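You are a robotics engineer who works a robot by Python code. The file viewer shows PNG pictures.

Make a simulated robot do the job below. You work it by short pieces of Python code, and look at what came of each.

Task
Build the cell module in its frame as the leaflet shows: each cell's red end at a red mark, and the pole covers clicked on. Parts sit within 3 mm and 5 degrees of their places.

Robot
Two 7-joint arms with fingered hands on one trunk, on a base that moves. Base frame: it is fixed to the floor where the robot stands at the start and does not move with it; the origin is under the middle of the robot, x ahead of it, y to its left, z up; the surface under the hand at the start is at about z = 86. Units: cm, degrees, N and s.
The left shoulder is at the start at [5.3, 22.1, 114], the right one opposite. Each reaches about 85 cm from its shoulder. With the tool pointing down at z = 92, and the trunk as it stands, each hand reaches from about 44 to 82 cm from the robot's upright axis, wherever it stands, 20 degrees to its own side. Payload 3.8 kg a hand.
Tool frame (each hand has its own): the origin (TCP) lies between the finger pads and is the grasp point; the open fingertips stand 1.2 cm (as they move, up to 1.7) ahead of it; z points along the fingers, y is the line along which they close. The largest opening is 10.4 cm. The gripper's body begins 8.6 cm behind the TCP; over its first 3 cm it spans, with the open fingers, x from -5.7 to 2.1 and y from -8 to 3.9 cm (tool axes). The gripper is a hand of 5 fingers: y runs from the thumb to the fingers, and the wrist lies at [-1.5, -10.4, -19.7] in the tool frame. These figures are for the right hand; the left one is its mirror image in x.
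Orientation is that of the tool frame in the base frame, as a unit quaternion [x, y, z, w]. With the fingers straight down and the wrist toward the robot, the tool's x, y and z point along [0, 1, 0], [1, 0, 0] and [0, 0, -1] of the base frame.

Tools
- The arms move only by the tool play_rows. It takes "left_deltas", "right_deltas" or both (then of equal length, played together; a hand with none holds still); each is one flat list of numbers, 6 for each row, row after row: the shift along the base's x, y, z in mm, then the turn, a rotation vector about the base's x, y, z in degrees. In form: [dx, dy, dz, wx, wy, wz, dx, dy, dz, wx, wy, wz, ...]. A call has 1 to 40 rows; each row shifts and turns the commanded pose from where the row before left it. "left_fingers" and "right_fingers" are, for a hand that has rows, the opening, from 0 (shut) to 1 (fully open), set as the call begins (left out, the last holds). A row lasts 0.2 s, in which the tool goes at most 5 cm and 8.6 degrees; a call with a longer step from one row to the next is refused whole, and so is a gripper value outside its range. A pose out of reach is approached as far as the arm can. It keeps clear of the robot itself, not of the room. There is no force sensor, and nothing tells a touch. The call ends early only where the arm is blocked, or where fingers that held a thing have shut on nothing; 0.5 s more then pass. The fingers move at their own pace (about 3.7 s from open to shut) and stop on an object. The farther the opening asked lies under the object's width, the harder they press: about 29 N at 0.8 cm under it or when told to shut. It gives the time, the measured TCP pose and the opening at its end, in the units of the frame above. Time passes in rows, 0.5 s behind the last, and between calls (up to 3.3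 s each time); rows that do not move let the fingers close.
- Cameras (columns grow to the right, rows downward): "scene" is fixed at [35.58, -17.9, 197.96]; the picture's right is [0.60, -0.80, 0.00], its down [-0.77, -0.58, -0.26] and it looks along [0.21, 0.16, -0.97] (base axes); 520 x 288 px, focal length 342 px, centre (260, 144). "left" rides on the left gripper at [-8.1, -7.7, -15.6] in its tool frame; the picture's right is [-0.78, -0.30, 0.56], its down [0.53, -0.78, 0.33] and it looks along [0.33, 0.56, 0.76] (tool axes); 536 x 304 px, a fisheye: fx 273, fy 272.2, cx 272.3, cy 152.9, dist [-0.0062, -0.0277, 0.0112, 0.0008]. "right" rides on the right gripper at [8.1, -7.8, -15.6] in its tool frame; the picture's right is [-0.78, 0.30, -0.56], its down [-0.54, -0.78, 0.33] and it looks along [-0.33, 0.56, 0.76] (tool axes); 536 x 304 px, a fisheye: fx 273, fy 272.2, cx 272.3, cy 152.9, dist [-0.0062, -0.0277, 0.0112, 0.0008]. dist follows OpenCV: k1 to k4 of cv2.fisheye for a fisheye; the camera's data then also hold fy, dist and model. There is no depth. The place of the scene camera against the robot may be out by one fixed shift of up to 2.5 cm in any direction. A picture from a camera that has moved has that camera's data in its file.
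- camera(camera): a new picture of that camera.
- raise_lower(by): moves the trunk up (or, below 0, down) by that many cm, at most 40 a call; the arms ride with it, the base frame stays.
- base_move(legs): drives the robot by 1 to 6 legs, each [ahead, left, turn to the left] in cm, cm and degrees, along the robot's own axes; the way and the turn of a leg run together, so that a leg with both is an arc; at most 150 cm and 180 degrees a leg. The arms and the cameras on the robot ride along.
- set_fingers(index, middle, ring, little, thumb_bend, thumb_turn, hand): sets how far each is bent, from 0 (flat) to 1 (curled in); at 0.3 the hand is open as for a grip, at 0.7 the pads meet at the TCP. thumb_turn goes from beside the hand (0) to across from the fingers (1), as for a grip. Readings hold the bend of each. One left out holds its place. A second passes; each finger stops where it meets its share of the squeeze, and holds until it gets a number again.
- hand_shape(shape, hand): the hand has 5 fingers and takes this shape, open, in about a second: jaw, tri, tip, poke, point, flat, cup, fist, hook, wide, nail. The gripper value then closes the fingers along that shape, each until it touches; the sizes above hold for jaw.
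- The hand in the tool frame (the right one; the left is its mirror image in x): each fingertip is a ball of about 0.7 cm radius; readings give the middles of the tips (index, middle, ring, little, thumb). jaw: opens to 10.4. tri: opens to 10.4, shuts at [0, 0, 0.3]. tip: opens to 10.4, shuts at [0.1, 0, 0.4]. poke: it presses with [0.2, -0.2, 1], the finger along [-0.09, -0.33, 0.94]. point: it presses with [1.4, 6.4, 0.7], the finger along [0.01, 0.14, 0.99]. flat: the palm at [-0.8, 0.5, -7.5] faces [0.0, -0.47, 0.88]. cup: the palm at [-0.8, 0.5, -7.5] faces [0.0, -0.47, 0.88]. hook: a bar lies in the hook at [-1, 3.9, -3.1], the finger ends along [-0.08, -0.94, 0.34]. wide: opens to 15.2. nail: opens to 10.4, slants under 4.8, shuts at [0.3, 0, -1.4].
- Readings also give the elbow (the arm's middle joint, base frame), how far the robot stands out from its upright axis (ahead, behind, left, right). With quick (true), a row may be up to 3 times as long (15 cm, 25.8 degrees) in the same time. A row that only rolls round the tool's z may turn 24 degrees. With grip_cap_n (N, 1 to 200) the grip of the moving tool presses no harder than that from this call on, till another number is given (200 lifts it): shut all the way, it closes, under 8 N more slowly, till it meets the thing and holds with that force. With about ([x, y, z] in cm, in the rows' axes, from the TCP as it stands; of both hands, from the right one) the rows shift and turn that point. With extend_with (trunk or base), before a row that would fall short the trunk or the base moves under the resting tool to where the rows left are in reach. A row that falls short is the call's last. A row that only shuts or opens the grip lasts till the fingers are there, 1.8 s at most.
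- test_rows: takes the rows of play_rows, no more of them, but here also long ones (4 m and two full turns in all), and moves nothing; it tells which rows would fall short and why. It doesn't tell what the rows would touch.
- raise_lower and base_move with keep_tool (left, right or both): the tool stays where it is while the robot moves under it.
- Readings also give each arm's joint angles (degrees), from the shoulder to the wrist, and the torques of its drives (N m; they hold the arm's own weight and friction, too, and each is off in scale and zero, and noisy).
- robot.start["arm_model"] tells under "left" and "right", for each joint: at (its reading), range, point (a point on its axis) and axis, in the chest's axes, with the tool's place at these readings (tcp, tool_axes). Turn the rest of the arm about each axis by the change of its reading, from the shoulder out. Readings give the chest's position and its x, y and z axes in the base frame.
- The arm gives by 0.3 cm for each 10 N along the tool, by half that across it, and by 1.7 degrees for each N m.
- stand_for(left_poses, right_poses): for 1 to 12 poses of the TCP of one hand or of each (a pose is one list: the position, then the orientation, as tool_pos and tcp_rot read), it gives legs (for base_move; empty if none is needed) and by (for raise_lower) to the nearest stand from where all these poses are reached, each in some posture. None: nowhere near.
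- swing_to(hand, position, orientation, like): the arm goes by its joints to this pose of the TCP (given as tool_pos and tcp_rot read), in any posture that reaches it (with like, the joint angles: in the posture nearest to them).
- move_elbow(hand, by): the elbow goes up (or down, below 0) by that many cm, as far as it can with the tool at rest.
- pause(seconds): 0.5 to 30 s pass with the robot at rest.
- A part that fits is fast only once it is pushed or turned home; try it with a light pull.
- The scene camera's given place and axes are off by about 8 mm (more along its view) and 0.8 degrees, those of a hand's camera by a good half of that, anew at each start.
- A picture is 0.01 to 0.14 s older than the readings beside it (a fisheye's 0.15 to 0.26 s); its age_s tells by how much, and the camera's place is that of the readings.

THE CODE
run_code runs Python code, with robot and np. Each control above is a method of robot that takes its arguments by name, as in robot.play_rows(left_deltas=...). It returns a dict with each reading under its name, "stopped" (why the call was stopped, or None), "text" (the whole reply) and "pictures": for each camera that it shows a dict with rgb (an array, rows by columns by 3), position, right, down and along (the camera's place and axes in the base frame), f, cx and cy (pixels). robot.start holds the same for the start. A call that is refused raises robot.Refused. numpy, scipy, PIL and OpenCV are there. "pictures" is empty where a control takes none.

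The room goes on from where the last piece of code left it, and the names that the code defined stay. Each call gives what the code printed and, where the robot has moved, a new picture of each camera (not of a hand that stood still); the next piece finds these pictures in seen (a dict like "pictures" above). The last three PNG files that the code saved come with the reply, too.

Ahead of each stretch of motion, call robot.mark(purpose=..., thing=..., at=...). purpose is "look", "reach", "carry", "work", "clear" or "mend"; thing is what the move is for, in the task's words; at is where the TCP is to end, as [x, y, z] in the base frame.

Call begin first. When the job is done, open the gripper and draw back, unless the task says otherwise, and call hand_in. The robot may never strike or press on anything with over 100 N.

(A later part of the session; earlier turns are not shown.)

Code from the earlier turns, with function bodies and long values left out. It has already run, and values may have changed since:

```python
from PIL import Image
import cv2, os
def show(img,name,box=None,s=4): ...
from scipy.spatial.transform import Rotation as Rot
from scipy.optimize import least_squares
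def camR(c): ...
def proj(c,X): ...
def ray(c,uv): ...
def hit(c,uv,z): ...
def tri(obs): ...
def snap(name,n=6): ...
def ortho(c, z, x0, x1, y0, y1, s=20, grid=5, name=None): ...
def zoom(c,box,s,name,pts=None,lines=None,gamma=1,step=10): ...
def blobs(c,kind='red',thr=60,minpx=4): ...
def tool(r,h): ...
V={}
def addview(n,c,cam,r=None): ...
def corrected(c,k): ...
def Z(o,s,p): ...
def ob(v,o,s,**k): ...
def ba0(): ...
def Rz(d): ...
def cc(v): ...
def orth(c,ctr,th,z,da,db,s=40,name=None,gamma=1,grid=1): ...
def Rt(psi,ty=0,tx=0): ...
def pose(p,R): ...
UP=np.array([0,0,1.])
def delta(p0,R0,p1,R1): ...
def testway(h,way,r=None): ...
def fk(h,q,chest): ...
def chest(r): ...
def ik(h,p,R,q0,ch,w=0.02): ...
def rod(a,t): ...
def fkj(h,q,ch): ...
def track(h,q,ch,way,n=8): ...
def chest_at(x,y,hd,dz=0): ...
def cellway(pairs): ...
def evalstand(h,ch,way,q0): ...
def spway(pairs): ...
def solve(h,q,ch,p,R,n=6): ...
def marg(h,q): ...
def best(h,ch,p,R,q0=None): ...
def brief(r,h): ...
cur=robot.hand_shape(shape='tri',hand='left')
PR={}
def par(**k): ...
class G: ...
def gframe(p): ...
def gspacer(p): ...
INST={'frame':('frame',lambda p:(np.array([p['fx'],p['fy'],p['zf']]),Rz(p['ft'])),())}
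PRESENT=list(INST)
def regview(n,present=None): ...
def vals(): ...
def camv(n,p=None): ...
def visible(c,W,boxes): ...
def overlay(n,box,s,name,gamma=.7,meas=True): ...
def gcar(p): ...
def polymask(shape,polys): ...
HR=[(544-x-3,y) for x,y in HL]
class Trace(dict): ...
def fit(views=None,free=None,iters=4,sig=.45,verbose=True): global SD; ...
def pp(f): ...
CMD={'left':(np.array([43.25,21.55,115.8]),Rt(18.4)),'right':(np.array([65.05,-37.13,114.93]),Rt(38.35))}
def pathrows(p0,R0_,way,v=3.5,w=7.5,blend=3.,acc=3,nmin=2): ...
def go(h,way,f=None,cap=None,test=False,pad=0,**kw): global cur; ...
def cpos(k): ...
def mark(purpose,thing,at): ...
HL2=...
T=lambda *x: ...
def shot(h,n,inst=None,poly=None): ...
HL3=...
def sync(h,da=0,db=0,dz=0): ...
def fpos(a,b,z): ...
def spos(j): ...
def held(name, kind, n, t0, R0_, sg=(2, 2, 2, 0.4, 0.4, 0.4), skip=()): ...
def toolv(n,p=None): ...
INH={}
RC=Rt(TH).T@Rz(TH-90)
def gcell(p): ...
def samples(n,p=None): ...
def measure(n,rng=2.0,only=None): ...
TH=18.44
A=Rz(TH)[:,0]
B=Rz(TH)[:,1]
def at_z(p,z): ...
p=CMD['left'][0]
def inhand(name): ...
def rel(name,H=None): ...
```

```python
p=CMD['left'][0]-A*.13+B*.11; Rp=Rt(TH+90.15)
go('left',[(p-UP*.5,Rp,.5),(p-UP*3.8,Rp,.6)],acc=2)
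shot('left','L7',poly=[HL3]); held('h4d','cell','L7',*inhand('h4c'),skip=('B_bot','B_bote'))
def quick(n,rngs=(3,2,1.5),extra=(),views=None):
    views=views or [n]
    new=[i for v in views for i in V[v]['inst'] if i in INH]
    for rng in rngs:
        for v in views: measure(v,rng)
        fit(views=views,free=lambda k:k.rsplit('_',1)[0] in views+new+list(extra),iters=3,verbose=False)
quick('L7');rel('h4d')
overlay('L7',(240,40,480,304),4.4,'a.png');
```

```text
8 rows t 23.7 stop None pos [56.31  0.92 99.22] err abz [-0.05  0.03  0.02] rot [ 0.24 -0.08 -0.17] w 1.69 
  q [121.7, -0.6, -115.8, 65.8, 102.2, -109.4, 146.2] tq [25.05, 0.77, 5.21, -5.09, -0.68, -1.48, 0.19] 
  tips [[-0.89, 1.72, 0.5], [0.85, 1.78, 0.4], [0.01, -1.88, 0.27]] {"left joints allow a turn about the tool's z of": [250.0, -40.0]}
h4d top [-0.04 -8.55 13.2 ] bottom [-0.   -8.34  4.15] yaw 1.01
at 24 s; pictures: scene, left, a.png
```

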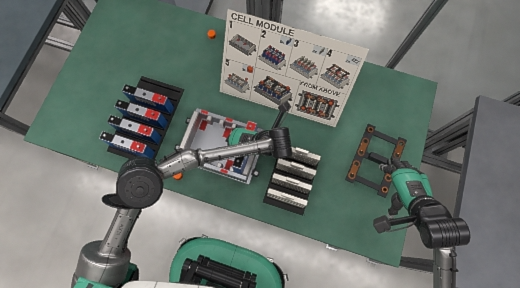

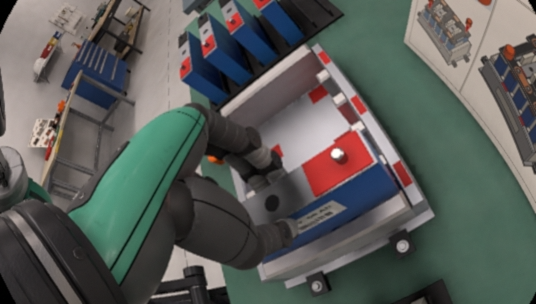

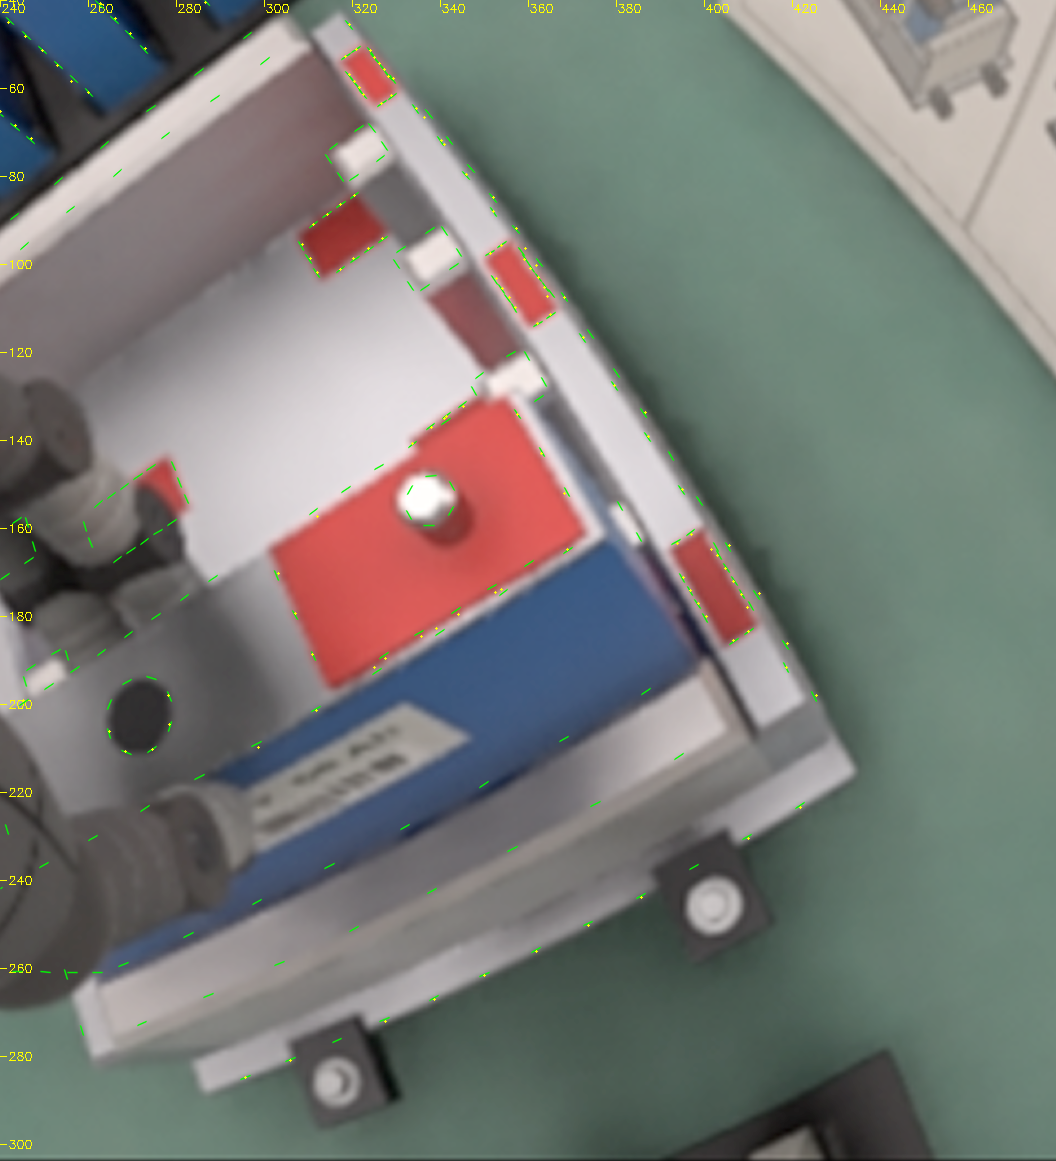

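```python
go('left',[(CMD['left'][0]-UP*3.2,Rp,.9),(CMD['left'][0]-UP*4.15,Rp,.4)],acc=2)
shot('left','L8',poly=[HL3]); held('h4e','cell','L8',*inhand('h4c'),skip=('B_bot','B_bote'),sg=(1,1,1,.4,.4,.4))
quick('L8');rel('h4e');print(inhand('h4e')[0])
```

```text
7 rows t 25.4 stop None pos [56.45  0.81 95.1 ] err abz [ 0.05 -0.12  0.05] rot [ 0.24 -0.08 -0.17] w 1.69 
  q [118.4, -1.3, -118.4, 66.4, 101.4, -105.5, 148.2] tq [23.3, 0.55, 4.65, -3.46, -0.45, -1.26, 0.16] 
  tips [[-0.89, 1.72, 0.5], [0.85, 1.78, 0.4], [0.01, -1.88, 0.27]] {"left joints allow a turn about the tool's z of": [260.0, -50.0]}
h4e top [-0.05 -8.55  9.04] bottom [-0.06 -8.57 -0.01] yaw 0.13
[-0.09 -0.11 -0.4 ]
at 25 s; pictures: scene, left
```

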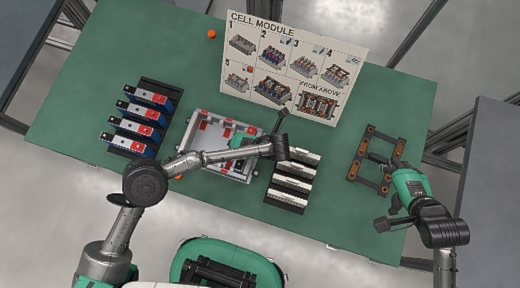

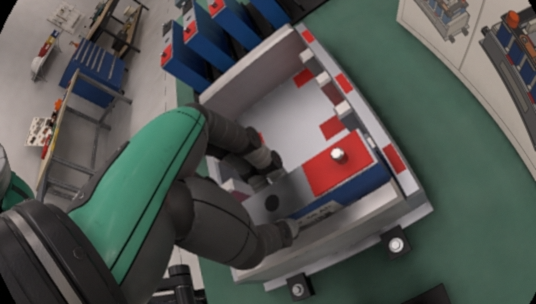

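```python
def placed(j):
    par(**{f'p{j}a':(0,.2),f'p{j}b':(0,.2),f'p{j}t':(0,.6),f'p{j}z':(0,.15)})
    def f(p,j=j):
        t,R=INST['frame'][1](p)
        return t+R@np.array([p[f'p{j}a'],p['pitch']*(2-j)+p[f'p{j}b'],p['cH']+p[f'p{j}z']]),R@Rz(p[f'p{j}t']+180*(j%2))
    INST[f'p{j}']=('cell',f,('B_bot','B_bote')); PRESENT.append(f'p{j}')
p=CMD['left'][0]
mark('clear','first cell',p+UP*4)
go('left',[],f=.345)
placed(4)
mark('reach','second cell',cpos(3)-UP*.55)
go('left',[(at_z(p,100.5),Rp,1.5),(at_z(cpos(3),100.5),Rt(TH),3.5),(cpos(3)-UP*.55,Rt(TH),1.2)])
shot('left','L9',poly=[HL2]);quick('L9')
def toolerr(n,target):
    e=toolv(n)[0]-target; print('tool-target abz',np.array([e@A,e@B,e[2]])); return e
toolerr('L9',cpos(3));
```

```text
1 rows t 27.5 stop None pos [56.38  0.85 94.99] err abz [-0.   -0.06 -0.06] rot [ 0.24 -0.08 -0.17] w 3.49 
  q [118.2, -1.1, -118.5, 66.5, 101.2, -105.4, 148.2] tq [20.37, 0.19, 4.16, -2.96, -0.12, -0.82, 0.12] 
  tips [[-0.85, 2.49, 0.38], [0.87, 2.52, 0.42], [-0.05, -2.68, 0.28]] {"left joints allow a turn about the tool's z of": [260.0, -50.0]}
23 rows t 32.4 stop None pos [51.19 37.62 95.1 ] err abz [-0.02  0.09 -0.01] rot [0.   0.   0.11] w 3.49 
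  q [125.1, 67.8, -122.6, 87.9, 86.5, -47.7, 22.7] tq [16.91, -6.4, 6.78, -1.12, -0.07, 0.57, 0.16] 
  tips [[-0.85, 2.49, 0.38], [0.87, 2.52, 0.42], [-0.05, -2.68, 0.28]] {"left joints allow a turn about the tool's z of": [80.0, -130.0]}
tool-target abz [ 0.04  0.08 -0.48]
at 32 s; pictures: scene, left
```

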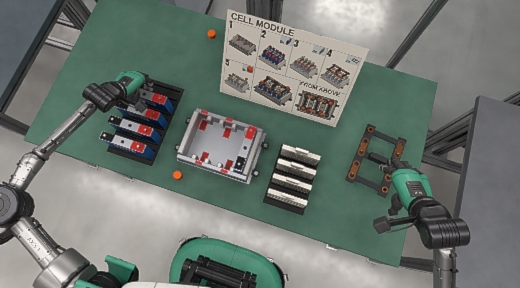

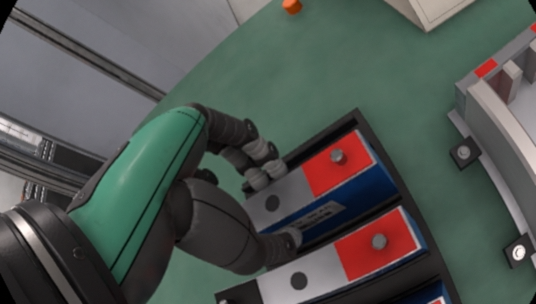

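```python
go('left',[],f=0,cap=25)
PRESENT.remove('c3')
mark('carry','second cell',spos(2)-UP*.6)
p=CMD['left'][0]; tgt=spos(2)-A*.05+B*.07
go('left',[(p+UP*2,Rt(TH),1.2),(at_z(p,106.2),Rt(TH),2.5),(at_z(tgt,105.5),Rp,3),(at_z(tgt,101.4),Rp,1.5)],w=6.5)
shot('left','L10',poly=[HL3]); held('h3','cell','L10',*inhand('h4b'),sg=(2,.5,2,.4,.4,.4))
MR=[HR,[(0,0),(28,0),(0,48)]]
shot('right','R10',PRESENT+['h3'],poly=MR)
quick('L10',views=['L10','R10']);rel('h3');print(inhand('h3')[0])
overlay('L10',(240,40,480,304),4.4,'a.png');overlay('R10',(0,0,180,130),7,'b.png');
```

```text
1 rows t 33.9 stop None pos [51.14 37.51 95.1 ] err abz [-0.1   0.   -0.01] rot [ 0.03 -0.16 -0.05] w 2.12 
  q [125.1, 67.8, -122.6, 87.9, 86.5, -47.6, 22.7] tq [17.49, -5.75, 7.26, -1.45, -0.04, 0.65, 0.06] 
  tips [[-0.97, 1.84, 0.38], [0.83, 1.77, 0.4], [-0.02, -1.77, 0.33]] {"left joints allow a turn about the tool's z of": [80.0, -130.0]}
24 rows t 39.6 stop None pos [ 53.84   8.91 101.57] err abz [ 0.08 -0.09  0.17] rot [-0.32 -0.17 -0.06] w 2.05 
  q [129.2, 12.8, -121.0, 78.6, 103.1, -105.7, 142.8] tq [26.11, -0.19, 5.69, -4.66, -0.67, -1.47, 0.18] 
  tips [[-0.96, 1.8, 0.46], [1.0, 1.73, 0.45], [-0.11, -1.81, 0.28]] {"left joints allow a turn about the tool's z of": [270.0, -50.0]}
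h3 top [-0.01  0.02 15.37] bottom [-0.01 -0.07  6.32] yaw 1.42
[-0.03 -0.09 -0.37]
at 40 s; pictures: scene, left, a.png, b.png
```

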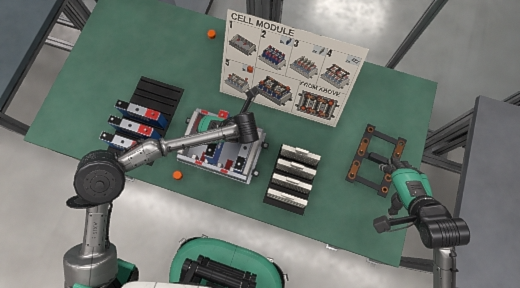

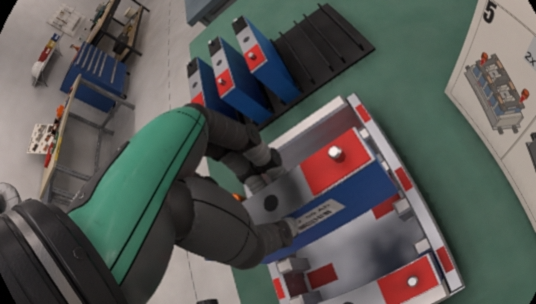

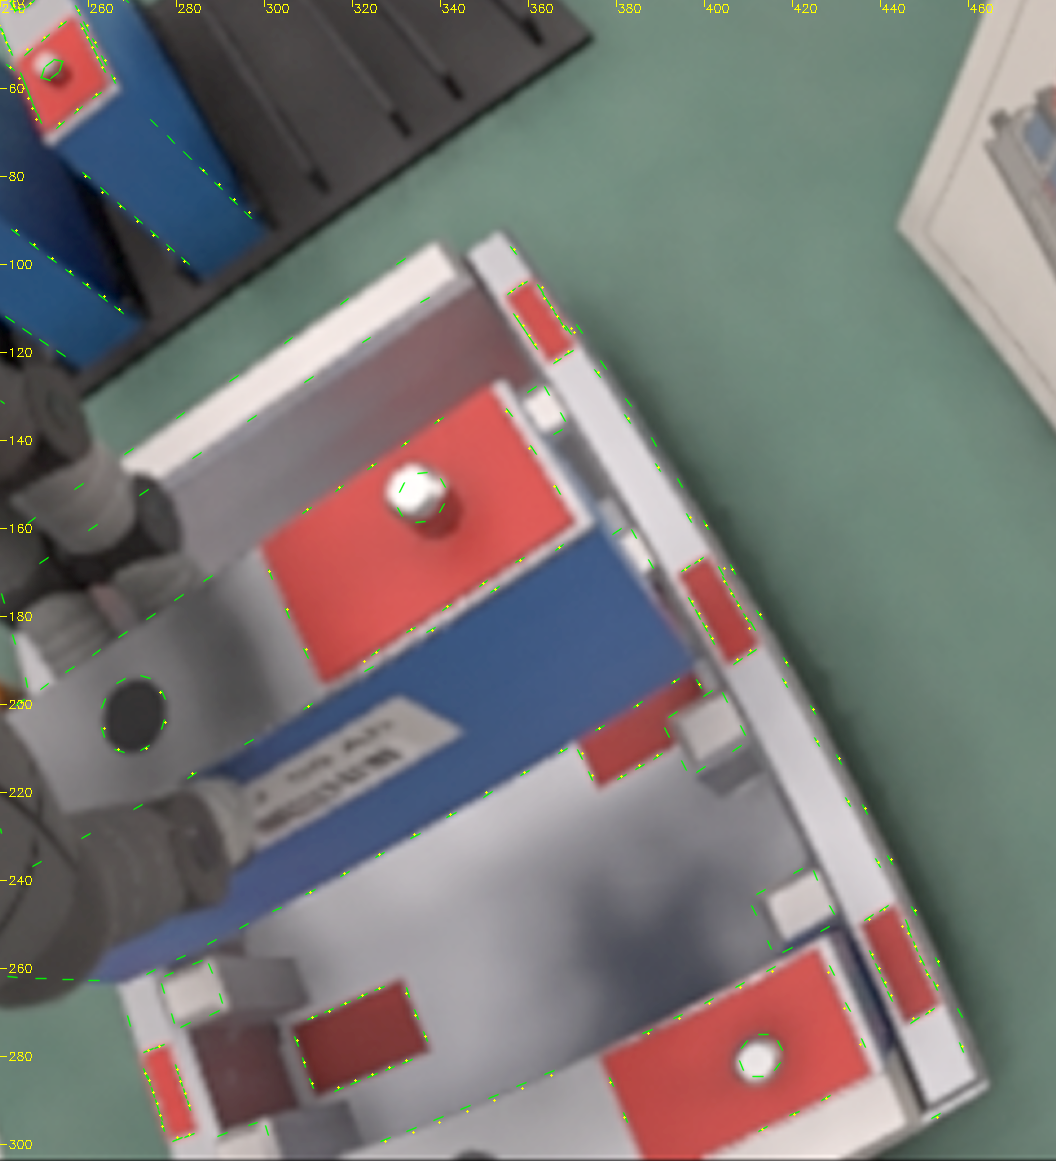

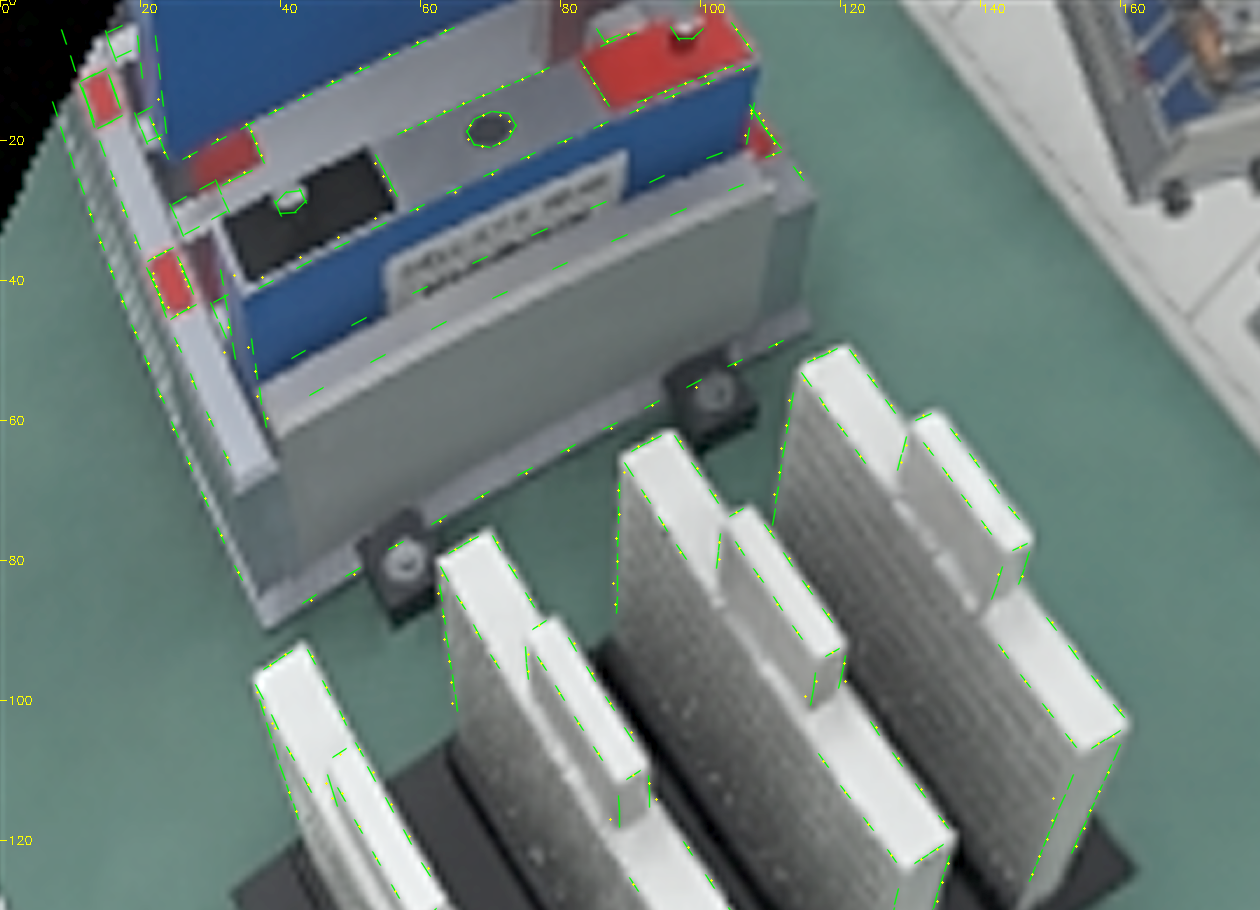

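```python
def lower_cell(name,j,tag,stop=-.08,h='left'):
    top,bot,yaw=rel(name); mid=.75*bot+.25*top
    p=CMD[h][0]-A*mid[0]+B*(PR['pitch'][0]*(2-j)-mid[1]); R=Rz(-yaw)@CMD[h][1]
    tq=cur[h+'_joint torques'][0]
    go(h,[(p-UP*.4,R,.5),(p-UP*(bot[2]-3.6),R,.6)],acc=2)
    shot(h,tag+'a',poly=[HL3]); held(name+'a','cell',tag+'a',*inhand(name),skip=('B_bot','B_bote'),sg=(.6,.6,1,.4,.4,.4))
    quick(tag+'a'); t2,b2,_=rel(name+'a')
    d=np.abs(V[tag+'a']['c']['rgb'][150:190,310:350].astype(float)-V[tag]['c']['rgb'][150:190,310:350]).mean(); print('image change',d)
    if abs(b2[2]-3.6)>.35 or d>12: raise RuntimeError('check entry')
    go(h,[(p-UP*(bot[2]-stop-.8),R,.9),(p-UP*(bot[2]-stop),R,.4)],acc=2)
    shot(h,tag+'b',poly=[HL3]); held(name+'b','cell',tag+'b',*inhand(name),skip=('B_bot','B_bote'),sg=(.6,.6,1,.4,.4,.4))
    quick(tag+'b'); rel(name+'b')
lower_cell('h3',2,'L10')
```

```text
h3 top [-0.01  0.02 15.37] bottom [-0.01 -0.07  6.32] yaw 1.42
6 rows t 41.3 stop None pos [53.54  8.91 99.15] err abz [-0.22 -0.04  0.47] rot [-0.1  -0.13 -0.04] w 2.01 
  q [127.2, 13.3, -121.6, 80.7, 101.2, -103.5, 144.0] tq [22.05, 0.19, 4.86, -4.79, -1.25, 0.21, 0.19] 
  tips [[-1.0, 1.81, 0.31], [0.77, 1.83, 0.35], [-0.11, -1.81, 0.28]] {"left joints allow a turn about the tool's z of": [290.0, -50.0]}
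h3a top [-0.43  0.05 12.98] bottom [-0.34  0.03  3.93] yaw 0.54
image change 8.850416666666666
7 rows t 43.0 stop None pos [53.68  8.89 96.73] err abz [-0.09 -0.1   1.73] rot [ 0.2  -0.55 -0.04] w 2.22 
  q [125.4, 12.7, -123.4, 81.0, 100.5, -100.7, 145.4] tq [7.77, -1.39, 1.0, 0.1, 0.34, 1.85, 0.06] 
  tips [[-0.81, 1.74, 0.23], [0.86, 1.77, 0.14], [0.45, -1.9, 0.3]] {"left joints allow a turn about the tool's z of": [290.0, -50.0]}
h3b top [ 0.05 -0.1  10.77] bottom [ 0.12 -0.12  1.72] yaw -0.57
at 43 s; pictures: scene, right, left
```

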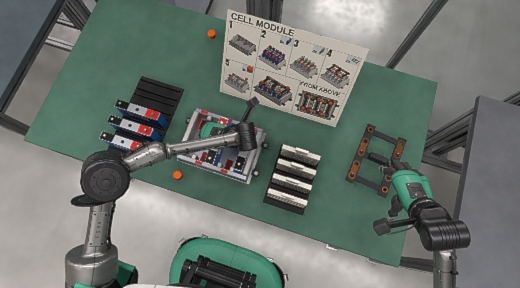

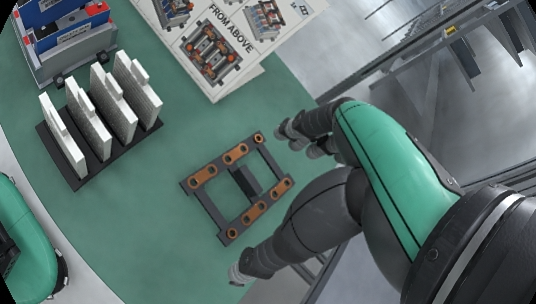

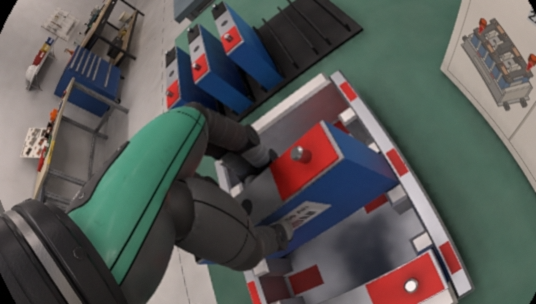

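```python
shot('right','R10b',PRESENT,poly=MR)
zoom(V['L10b']['c'],(220,60,470,304),4.5,'a.png',gamma=.7)
zoom(V['R10b']['c'],(0,0,140,100),8,'b.png',gamma=.7)
ims=[zoom(V[n]['c'],(290,110,420,215),5.5,'t.png',gamma=.7) for n in ('L6','L10','L10a','L9')]
os.remove('t.png')
Image.fromarray(np.vstack([np.hstack(ims[:2]),np.hstack(ims[2:])])).save('c.png')
```

```text
at 43 s; pictures: a.png, b.png, c.png
```

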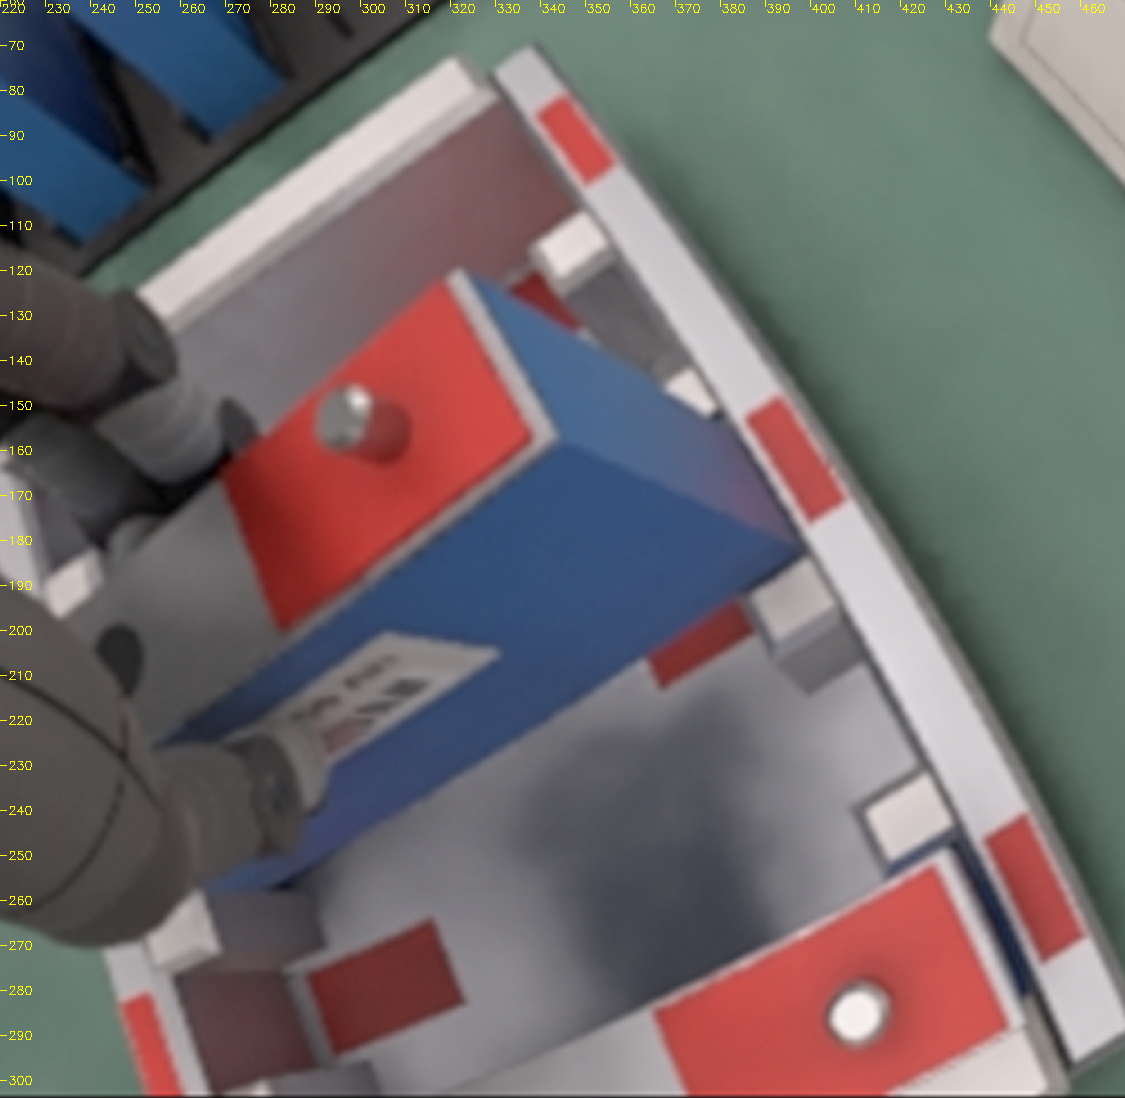

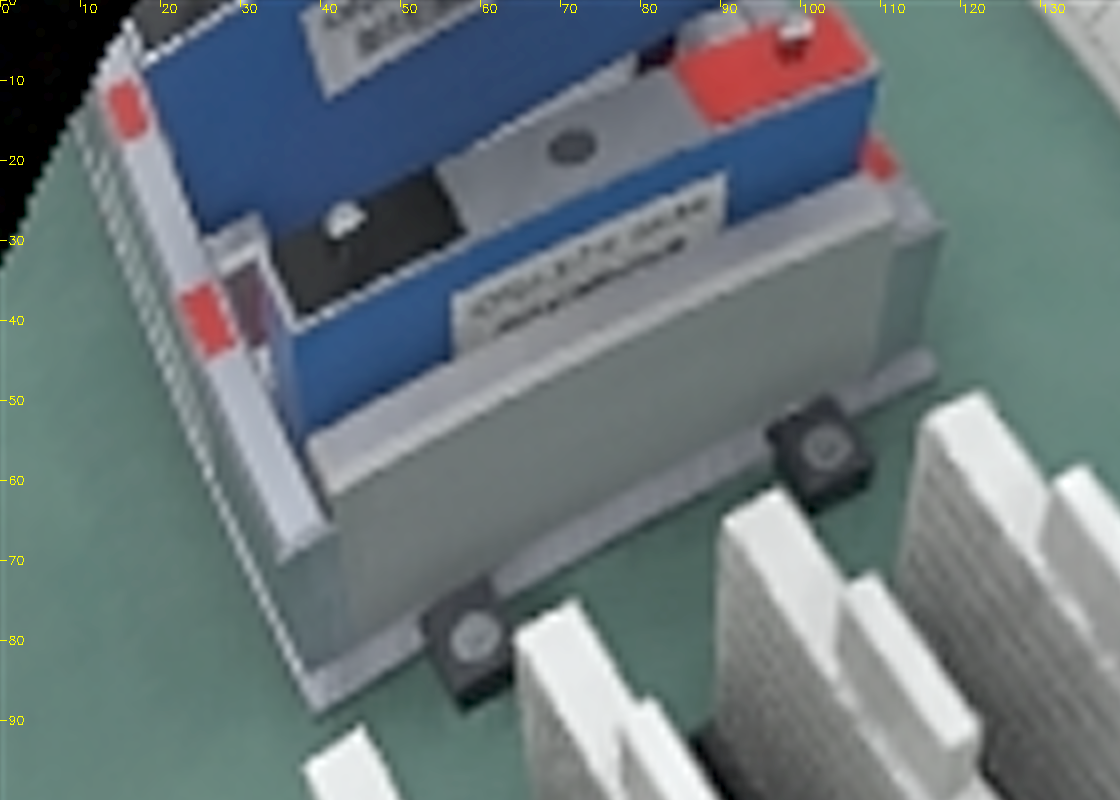

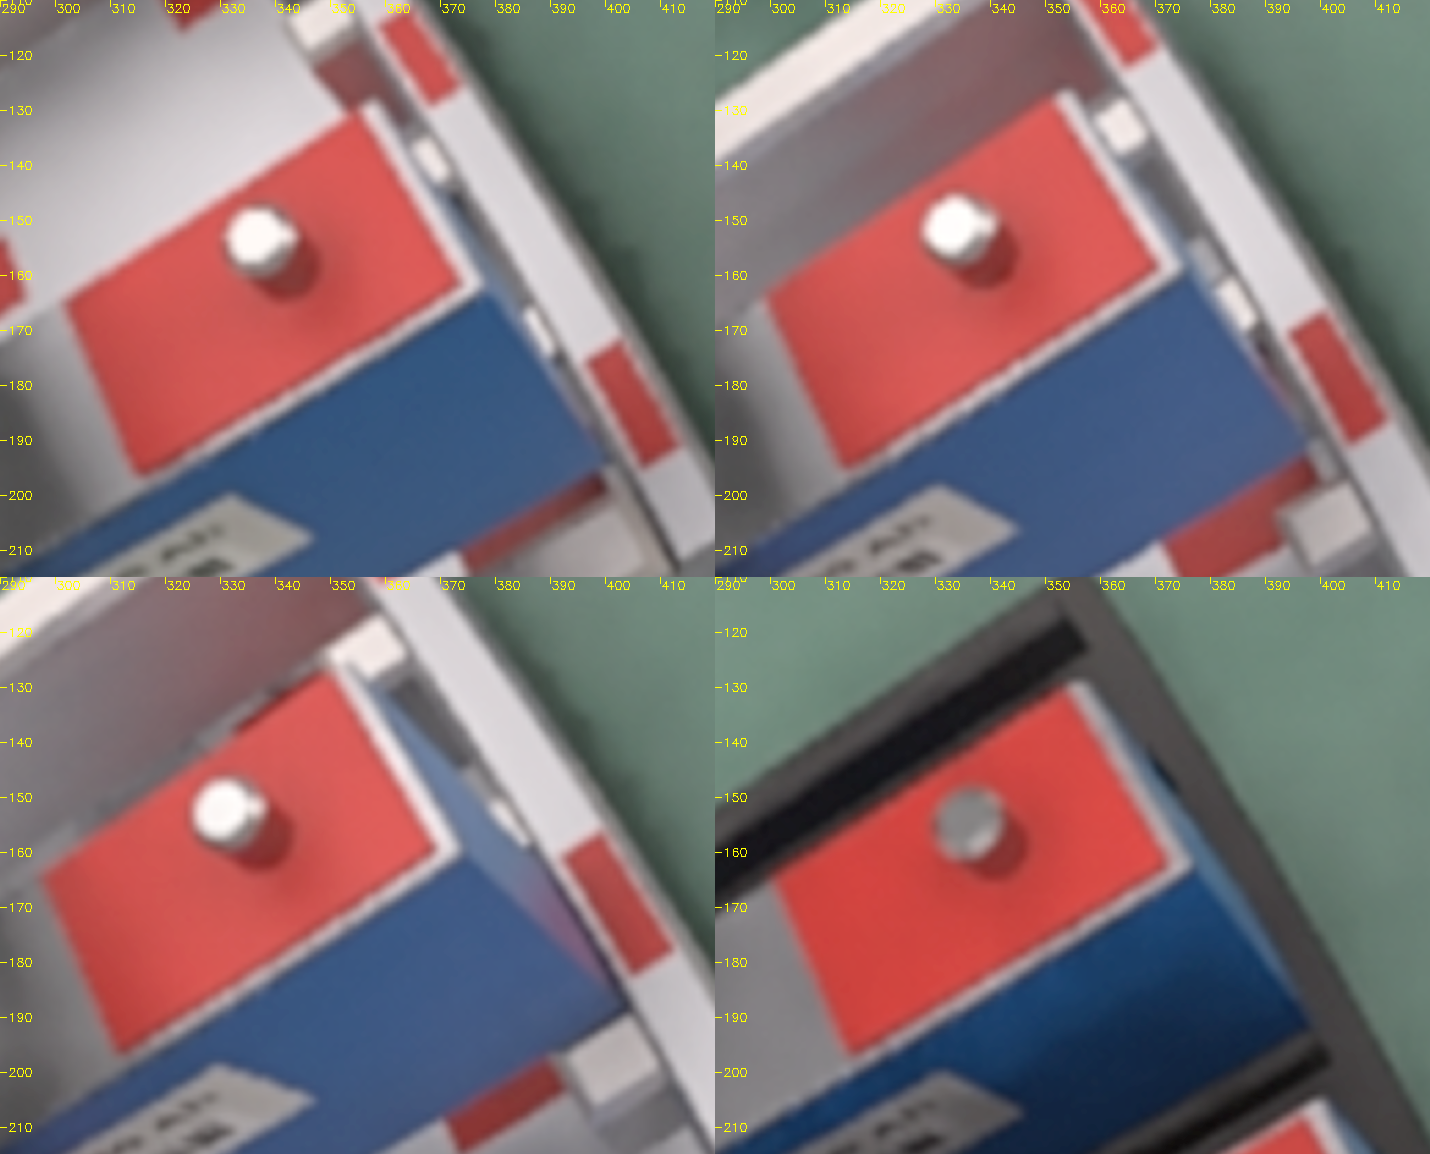

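```python
def pnp(name,n,pts):
    ks=[f'{name}_{i}' for i in range(6)]
    for i,k in enumerate(ks): PR[k][2]=20 if i<3 else 3
    def f(x):
        p=vals(); p.update(zip(ks,x)); t,R=INST[name][1](p)
        return np.concatenate([proj(camv(v,p),t+R@np.array(X_))-np.array(u) for v,X_,u in pts]+[x*[.02,.02,.02,.1,.1,.1]])
    s=least_squares(f,[PR[k][0] for k in ks])
    for k,v in zip(ks,s.x): PR[k][0]=v
    print(s.x,s.fun[:-6])
L_,T_,H_=PR['cL'][0],PR['cT'][0],PR['cH'][0]
o=(220,60)
pnp('h3b','L10b',[('L10b',(7.18,-1.26,.12),Z(o,4.5,(533,437))),('L10b',(7.18,1.26,.12),Z(o,4.5,(445,280))),('L10b',(2.97,-1.26,.12),Z(o,4.5,(282,632))),('L10b',(2.97,1.26,.12),Z(o,4.5,(220,473))),('L10b',(L_,-T_,-H_),Z(o,4.5,(806,549)))])
INST['h3b']=('cell',INST['h3b'][1],('B_bote',)); V['R10b']['inst'].append('h3b')
quick('L10b',views=['L10b','R10b']);rel('h3b')
o=(290,110)
pnp('h3a','L10a',[('L10a',(7.18,-1.26,.12),Z(o,5.5,(440,850-577))),('L10a',(7.18,1.26,.12),Z(o,5.5,(328,672-577))),('L10a',(2.97,-1.26,.12),Z(o,5.5,(118,1054-577))),('L10a',(2.97,1.26,.12),Z(o,5.5,(43,878-577))),('L10a',(L_,-T_,-H_),Z(o,5.5,(626,1003-577)))])
INST['h3a']=('cell',INST['h3a'][1],('B_bote',))
quick('L10a');rel('h3a')
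for i in range(3): PR[f'h3_{i}'][2]=5
quick('L10',views=['L10','R10'],rngs=(3,3,2,1.5));rel('h3')
def corners(name,L_=L_,T_=T_,H_=H_):
    p=vals(); t,R=INST[name][1](p); ft,fR=INST['frame'][1](p)
    print(name,[fR.T@(t+R@np.array([e*L_,s*T_,-H_])-ft) for e in (1,-1) for s in (1,-1)])
for n in ('h3','h3a','h3b'): corners(n)
print(inhand('h3b')[0],Rot.from_matrix(inhand('h3b')[1]@RC.T).as_rotvec(degrees=True))
overlay('L10b',(220,60,470,304),4.5,'a.png');overlay('L10a',(240,100,440,304),5.5,'b.png');overlay('L10',(240,100,440,304),5.5,'c.png');
```

```text
[ -0.01 -10.48   0.39   1.18   0.11  -1.36] [-0.02  0.15  0.03 -0.45 -0.4  -0.01  0.52  0.35 -0.14 -0.05]
h3b top [-1.33 -0.08 12.15] bottom [ 0.35 -0.05  3.26] yaw -0.10
[-0.47 -3.91  0.99  0.15  0.03  0.02] [-0.61 -0.08  0.41 -0.22  0.31  0.53 -0.03 -0.28 -0.09  0.05]
h3a top [-0.36 -0.   13.1 ] bottom [0.19 0.02 4.07] yaw -0.73
h3 top [ 0.   -0.   15.38] bottom [-0.01 -0.08  6.33] yaw 1.62
h3 [array([7.32, 1.46, 6.31]), array([ 7.39, -1.21,  6.33]), array([-7.42,  1.05,  6.33]), array([-7.34, -1.62,  6.36])]
h3a [array([7.57, 1.27, 4.53]), array([ 7.54, -1.4 ,  4.52]), array([-7.15,  1.45,  3.63]), array([-7.18, -1.22,  3.62])]
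h3b [array([7.6 , 1.28, 4.64]), array([ 7.59, -1.39,  4.63]), array([-6.89,  1.3 ,  1.9 ]), array([-6.89, -1.37,  1.88])]
[ 1.13 -0.1  -1.92] [ -0.3  -10.29  -1.2 ]
at 43 s; pictures: a.png, b.png, c.png
```

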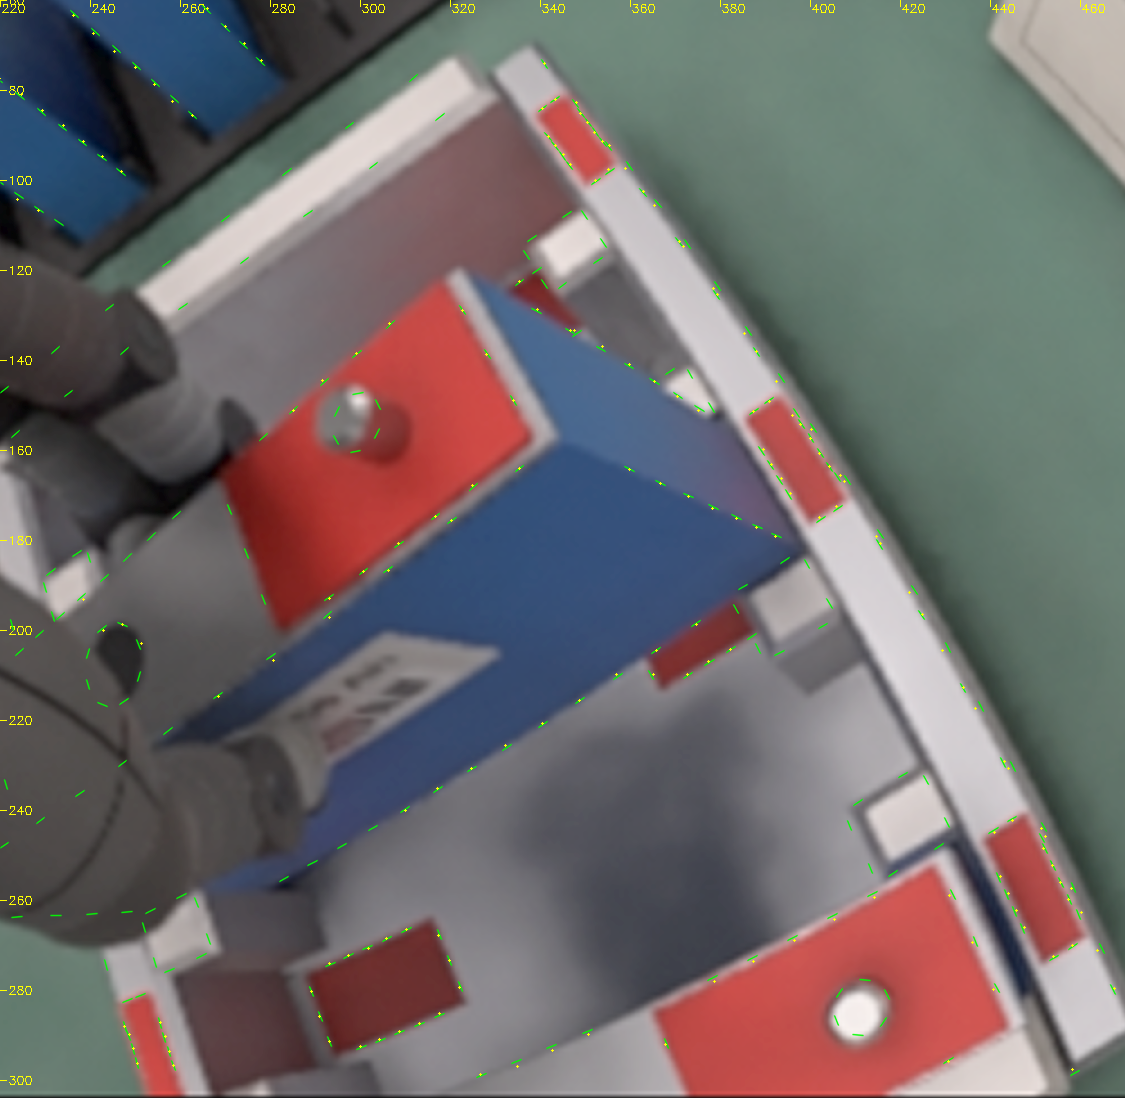

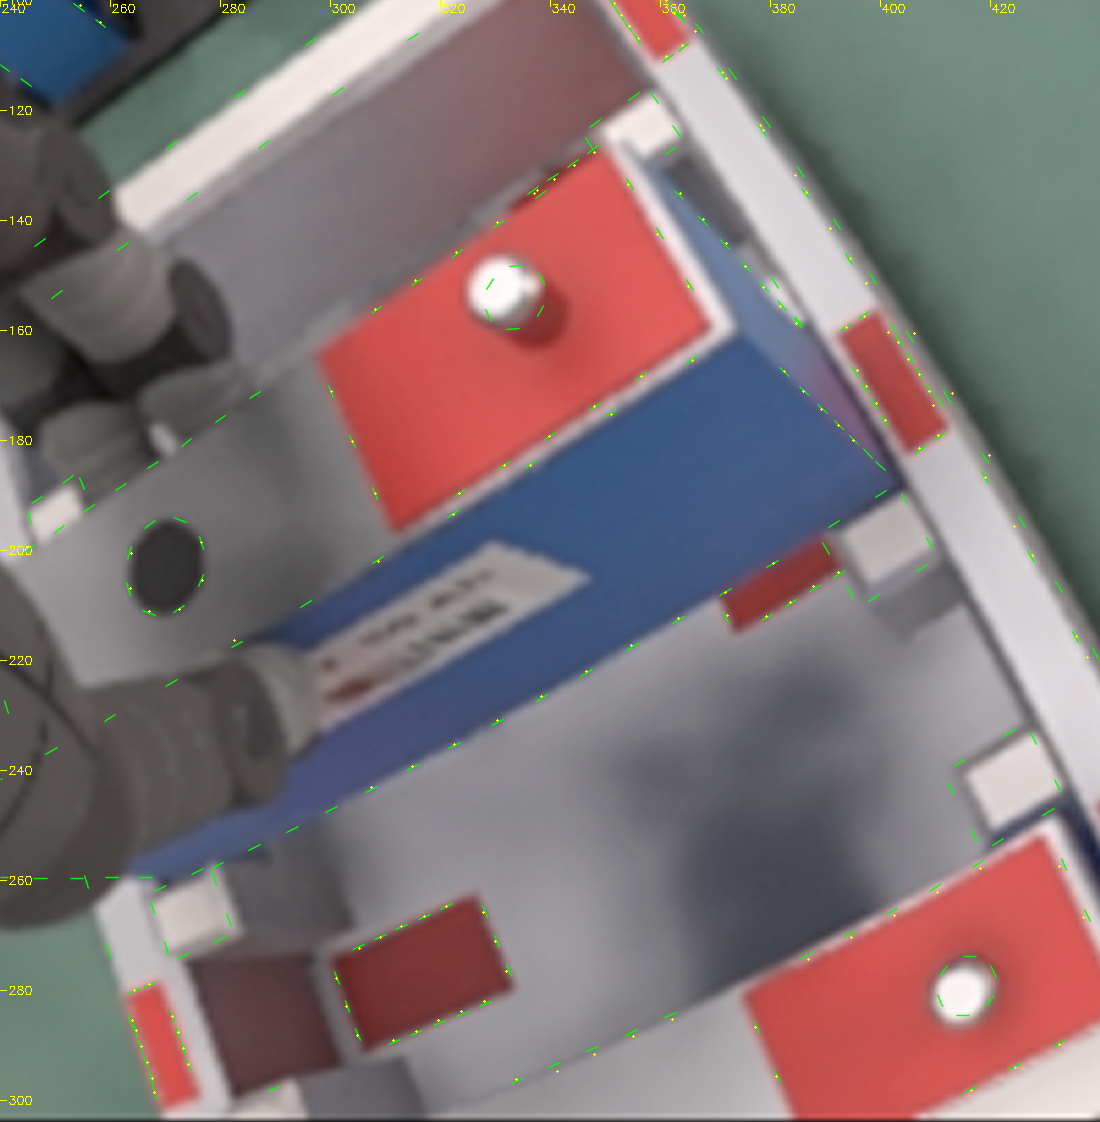

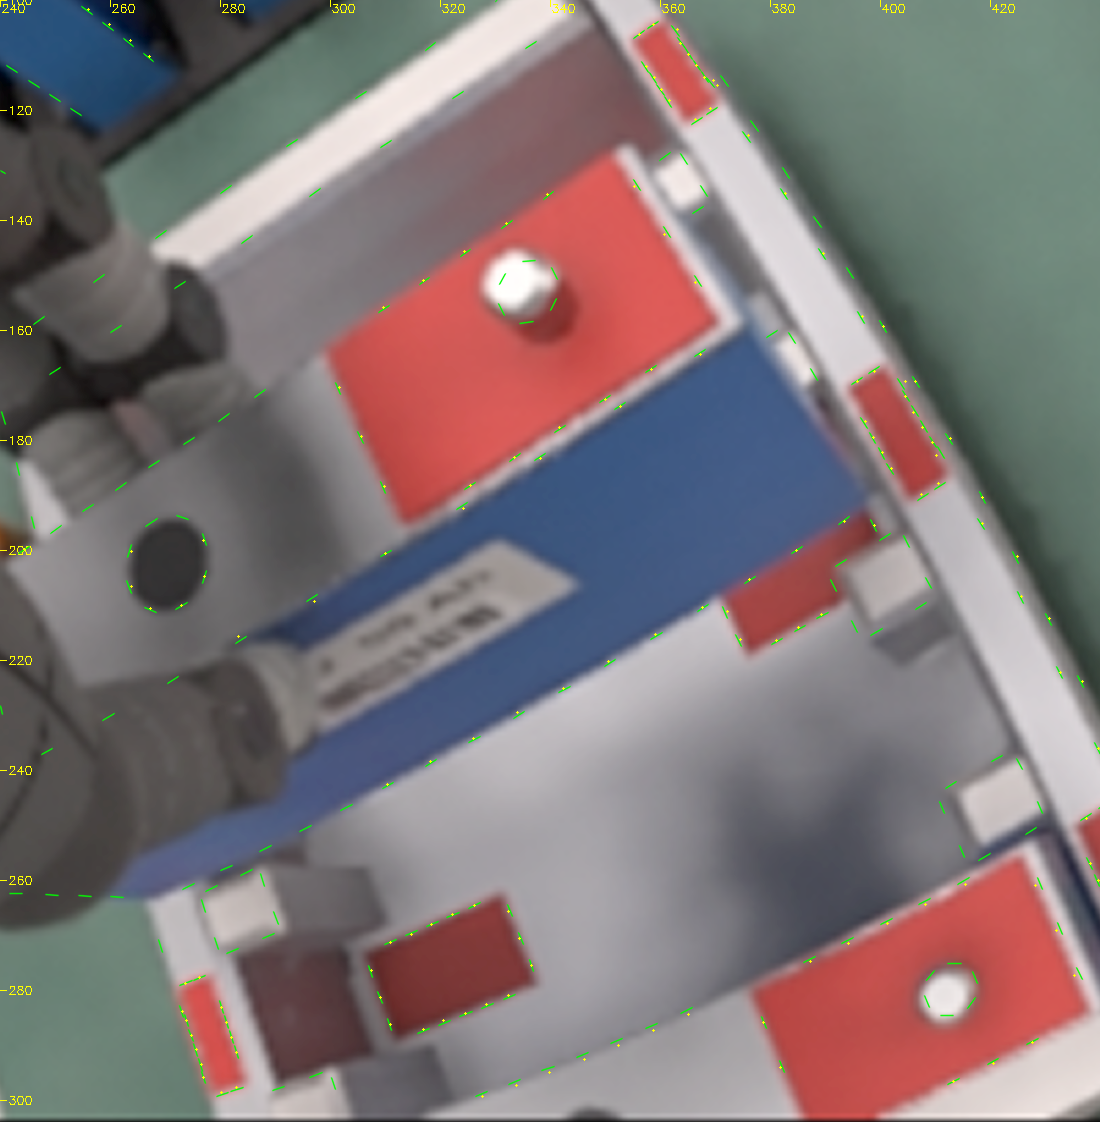

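```python
def rotabout(p,R,c,axis,deg):
    M=Rot.from_rotvec(np.radians(deg)*np.array(axis)).as_matrix(); return c+M@(p-c),M@R
pa,Ra=toolv('L10b'); piv=fpos(7.6,0,4.63)
p1,R1=rotabout(pa,Ra,piv,B,8.0); p1=p1+UP*.4-A*.2
print(pa,p1)
mark('mend','second cell',p1)
go('left',[(pa+UP*.15,Ra,.6),(p1,R1,.4)],w=1.6,acc=2)
def look_cell(name,tag,prev,skip=('B_bote',),right=True,rngs=(4,3,2,1.5)):
    shot('left',tag,poly=[HL3]); held(name,'cell',tag,*inhand(prev),skip=skip,sg=(3,3,3,.5,.5,.5))
    vs=[tag]
    if right: shot('right','R'+tag[1:],PRESENT+[name],poly=MR); vs.append('R'+tag[1:])
    quick(tag,views=vs,rngs=rngs); r=rel(name); corners(name)
    print('in hand',inhand(name)[0],Rot.from_matrix(inhand(name)[1]@RC.T).as_rotvec(degrees=True))
    overlay(tag,(230,90,450,304),5.2,'a.png'); return r
look_cell('h3c','L11','h3b');
```

```text
[53.64  8.85 96.87] [54.26  9.06 98.3 ]
10 rows t 45.5 stop None pos [54.34  9.16 98.35] err abz [0.11 0.07 0.05] rot [-0.25 -0.27 -0.11] w 1.98 
  q [123.6, 9.7, -121.7, 70.8, 103.6, -107.1, 135.4] tq [25.57, -0.99, 5.51, -4.9, -0.43, -1.5, 0.13] 
  tips [[-0.79, 1.81, 0.26], [0.82, 1.84, 0.35], [0.25, -1.83, 0.36]] {"left joints allow a turn about the tool's z of": [230.0, -30.0]}
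h3c top [-0.44 -0.09 13.62] bottom [ 0.63 -0.24  4.64] yaw -1.59
h3c [array([7.99, 0.89, 5.51]), array([ 7.91, -1.78,  5.54]), array([-6.64,  1.3 ,  3.74]), array([-6.72, -1.37,  3.78])]
in hand [ 1.14 -0.15 -1.75] [  0.3  -14.53   0.28]
at 45 s; pictures: scene, right, left, a.png
```

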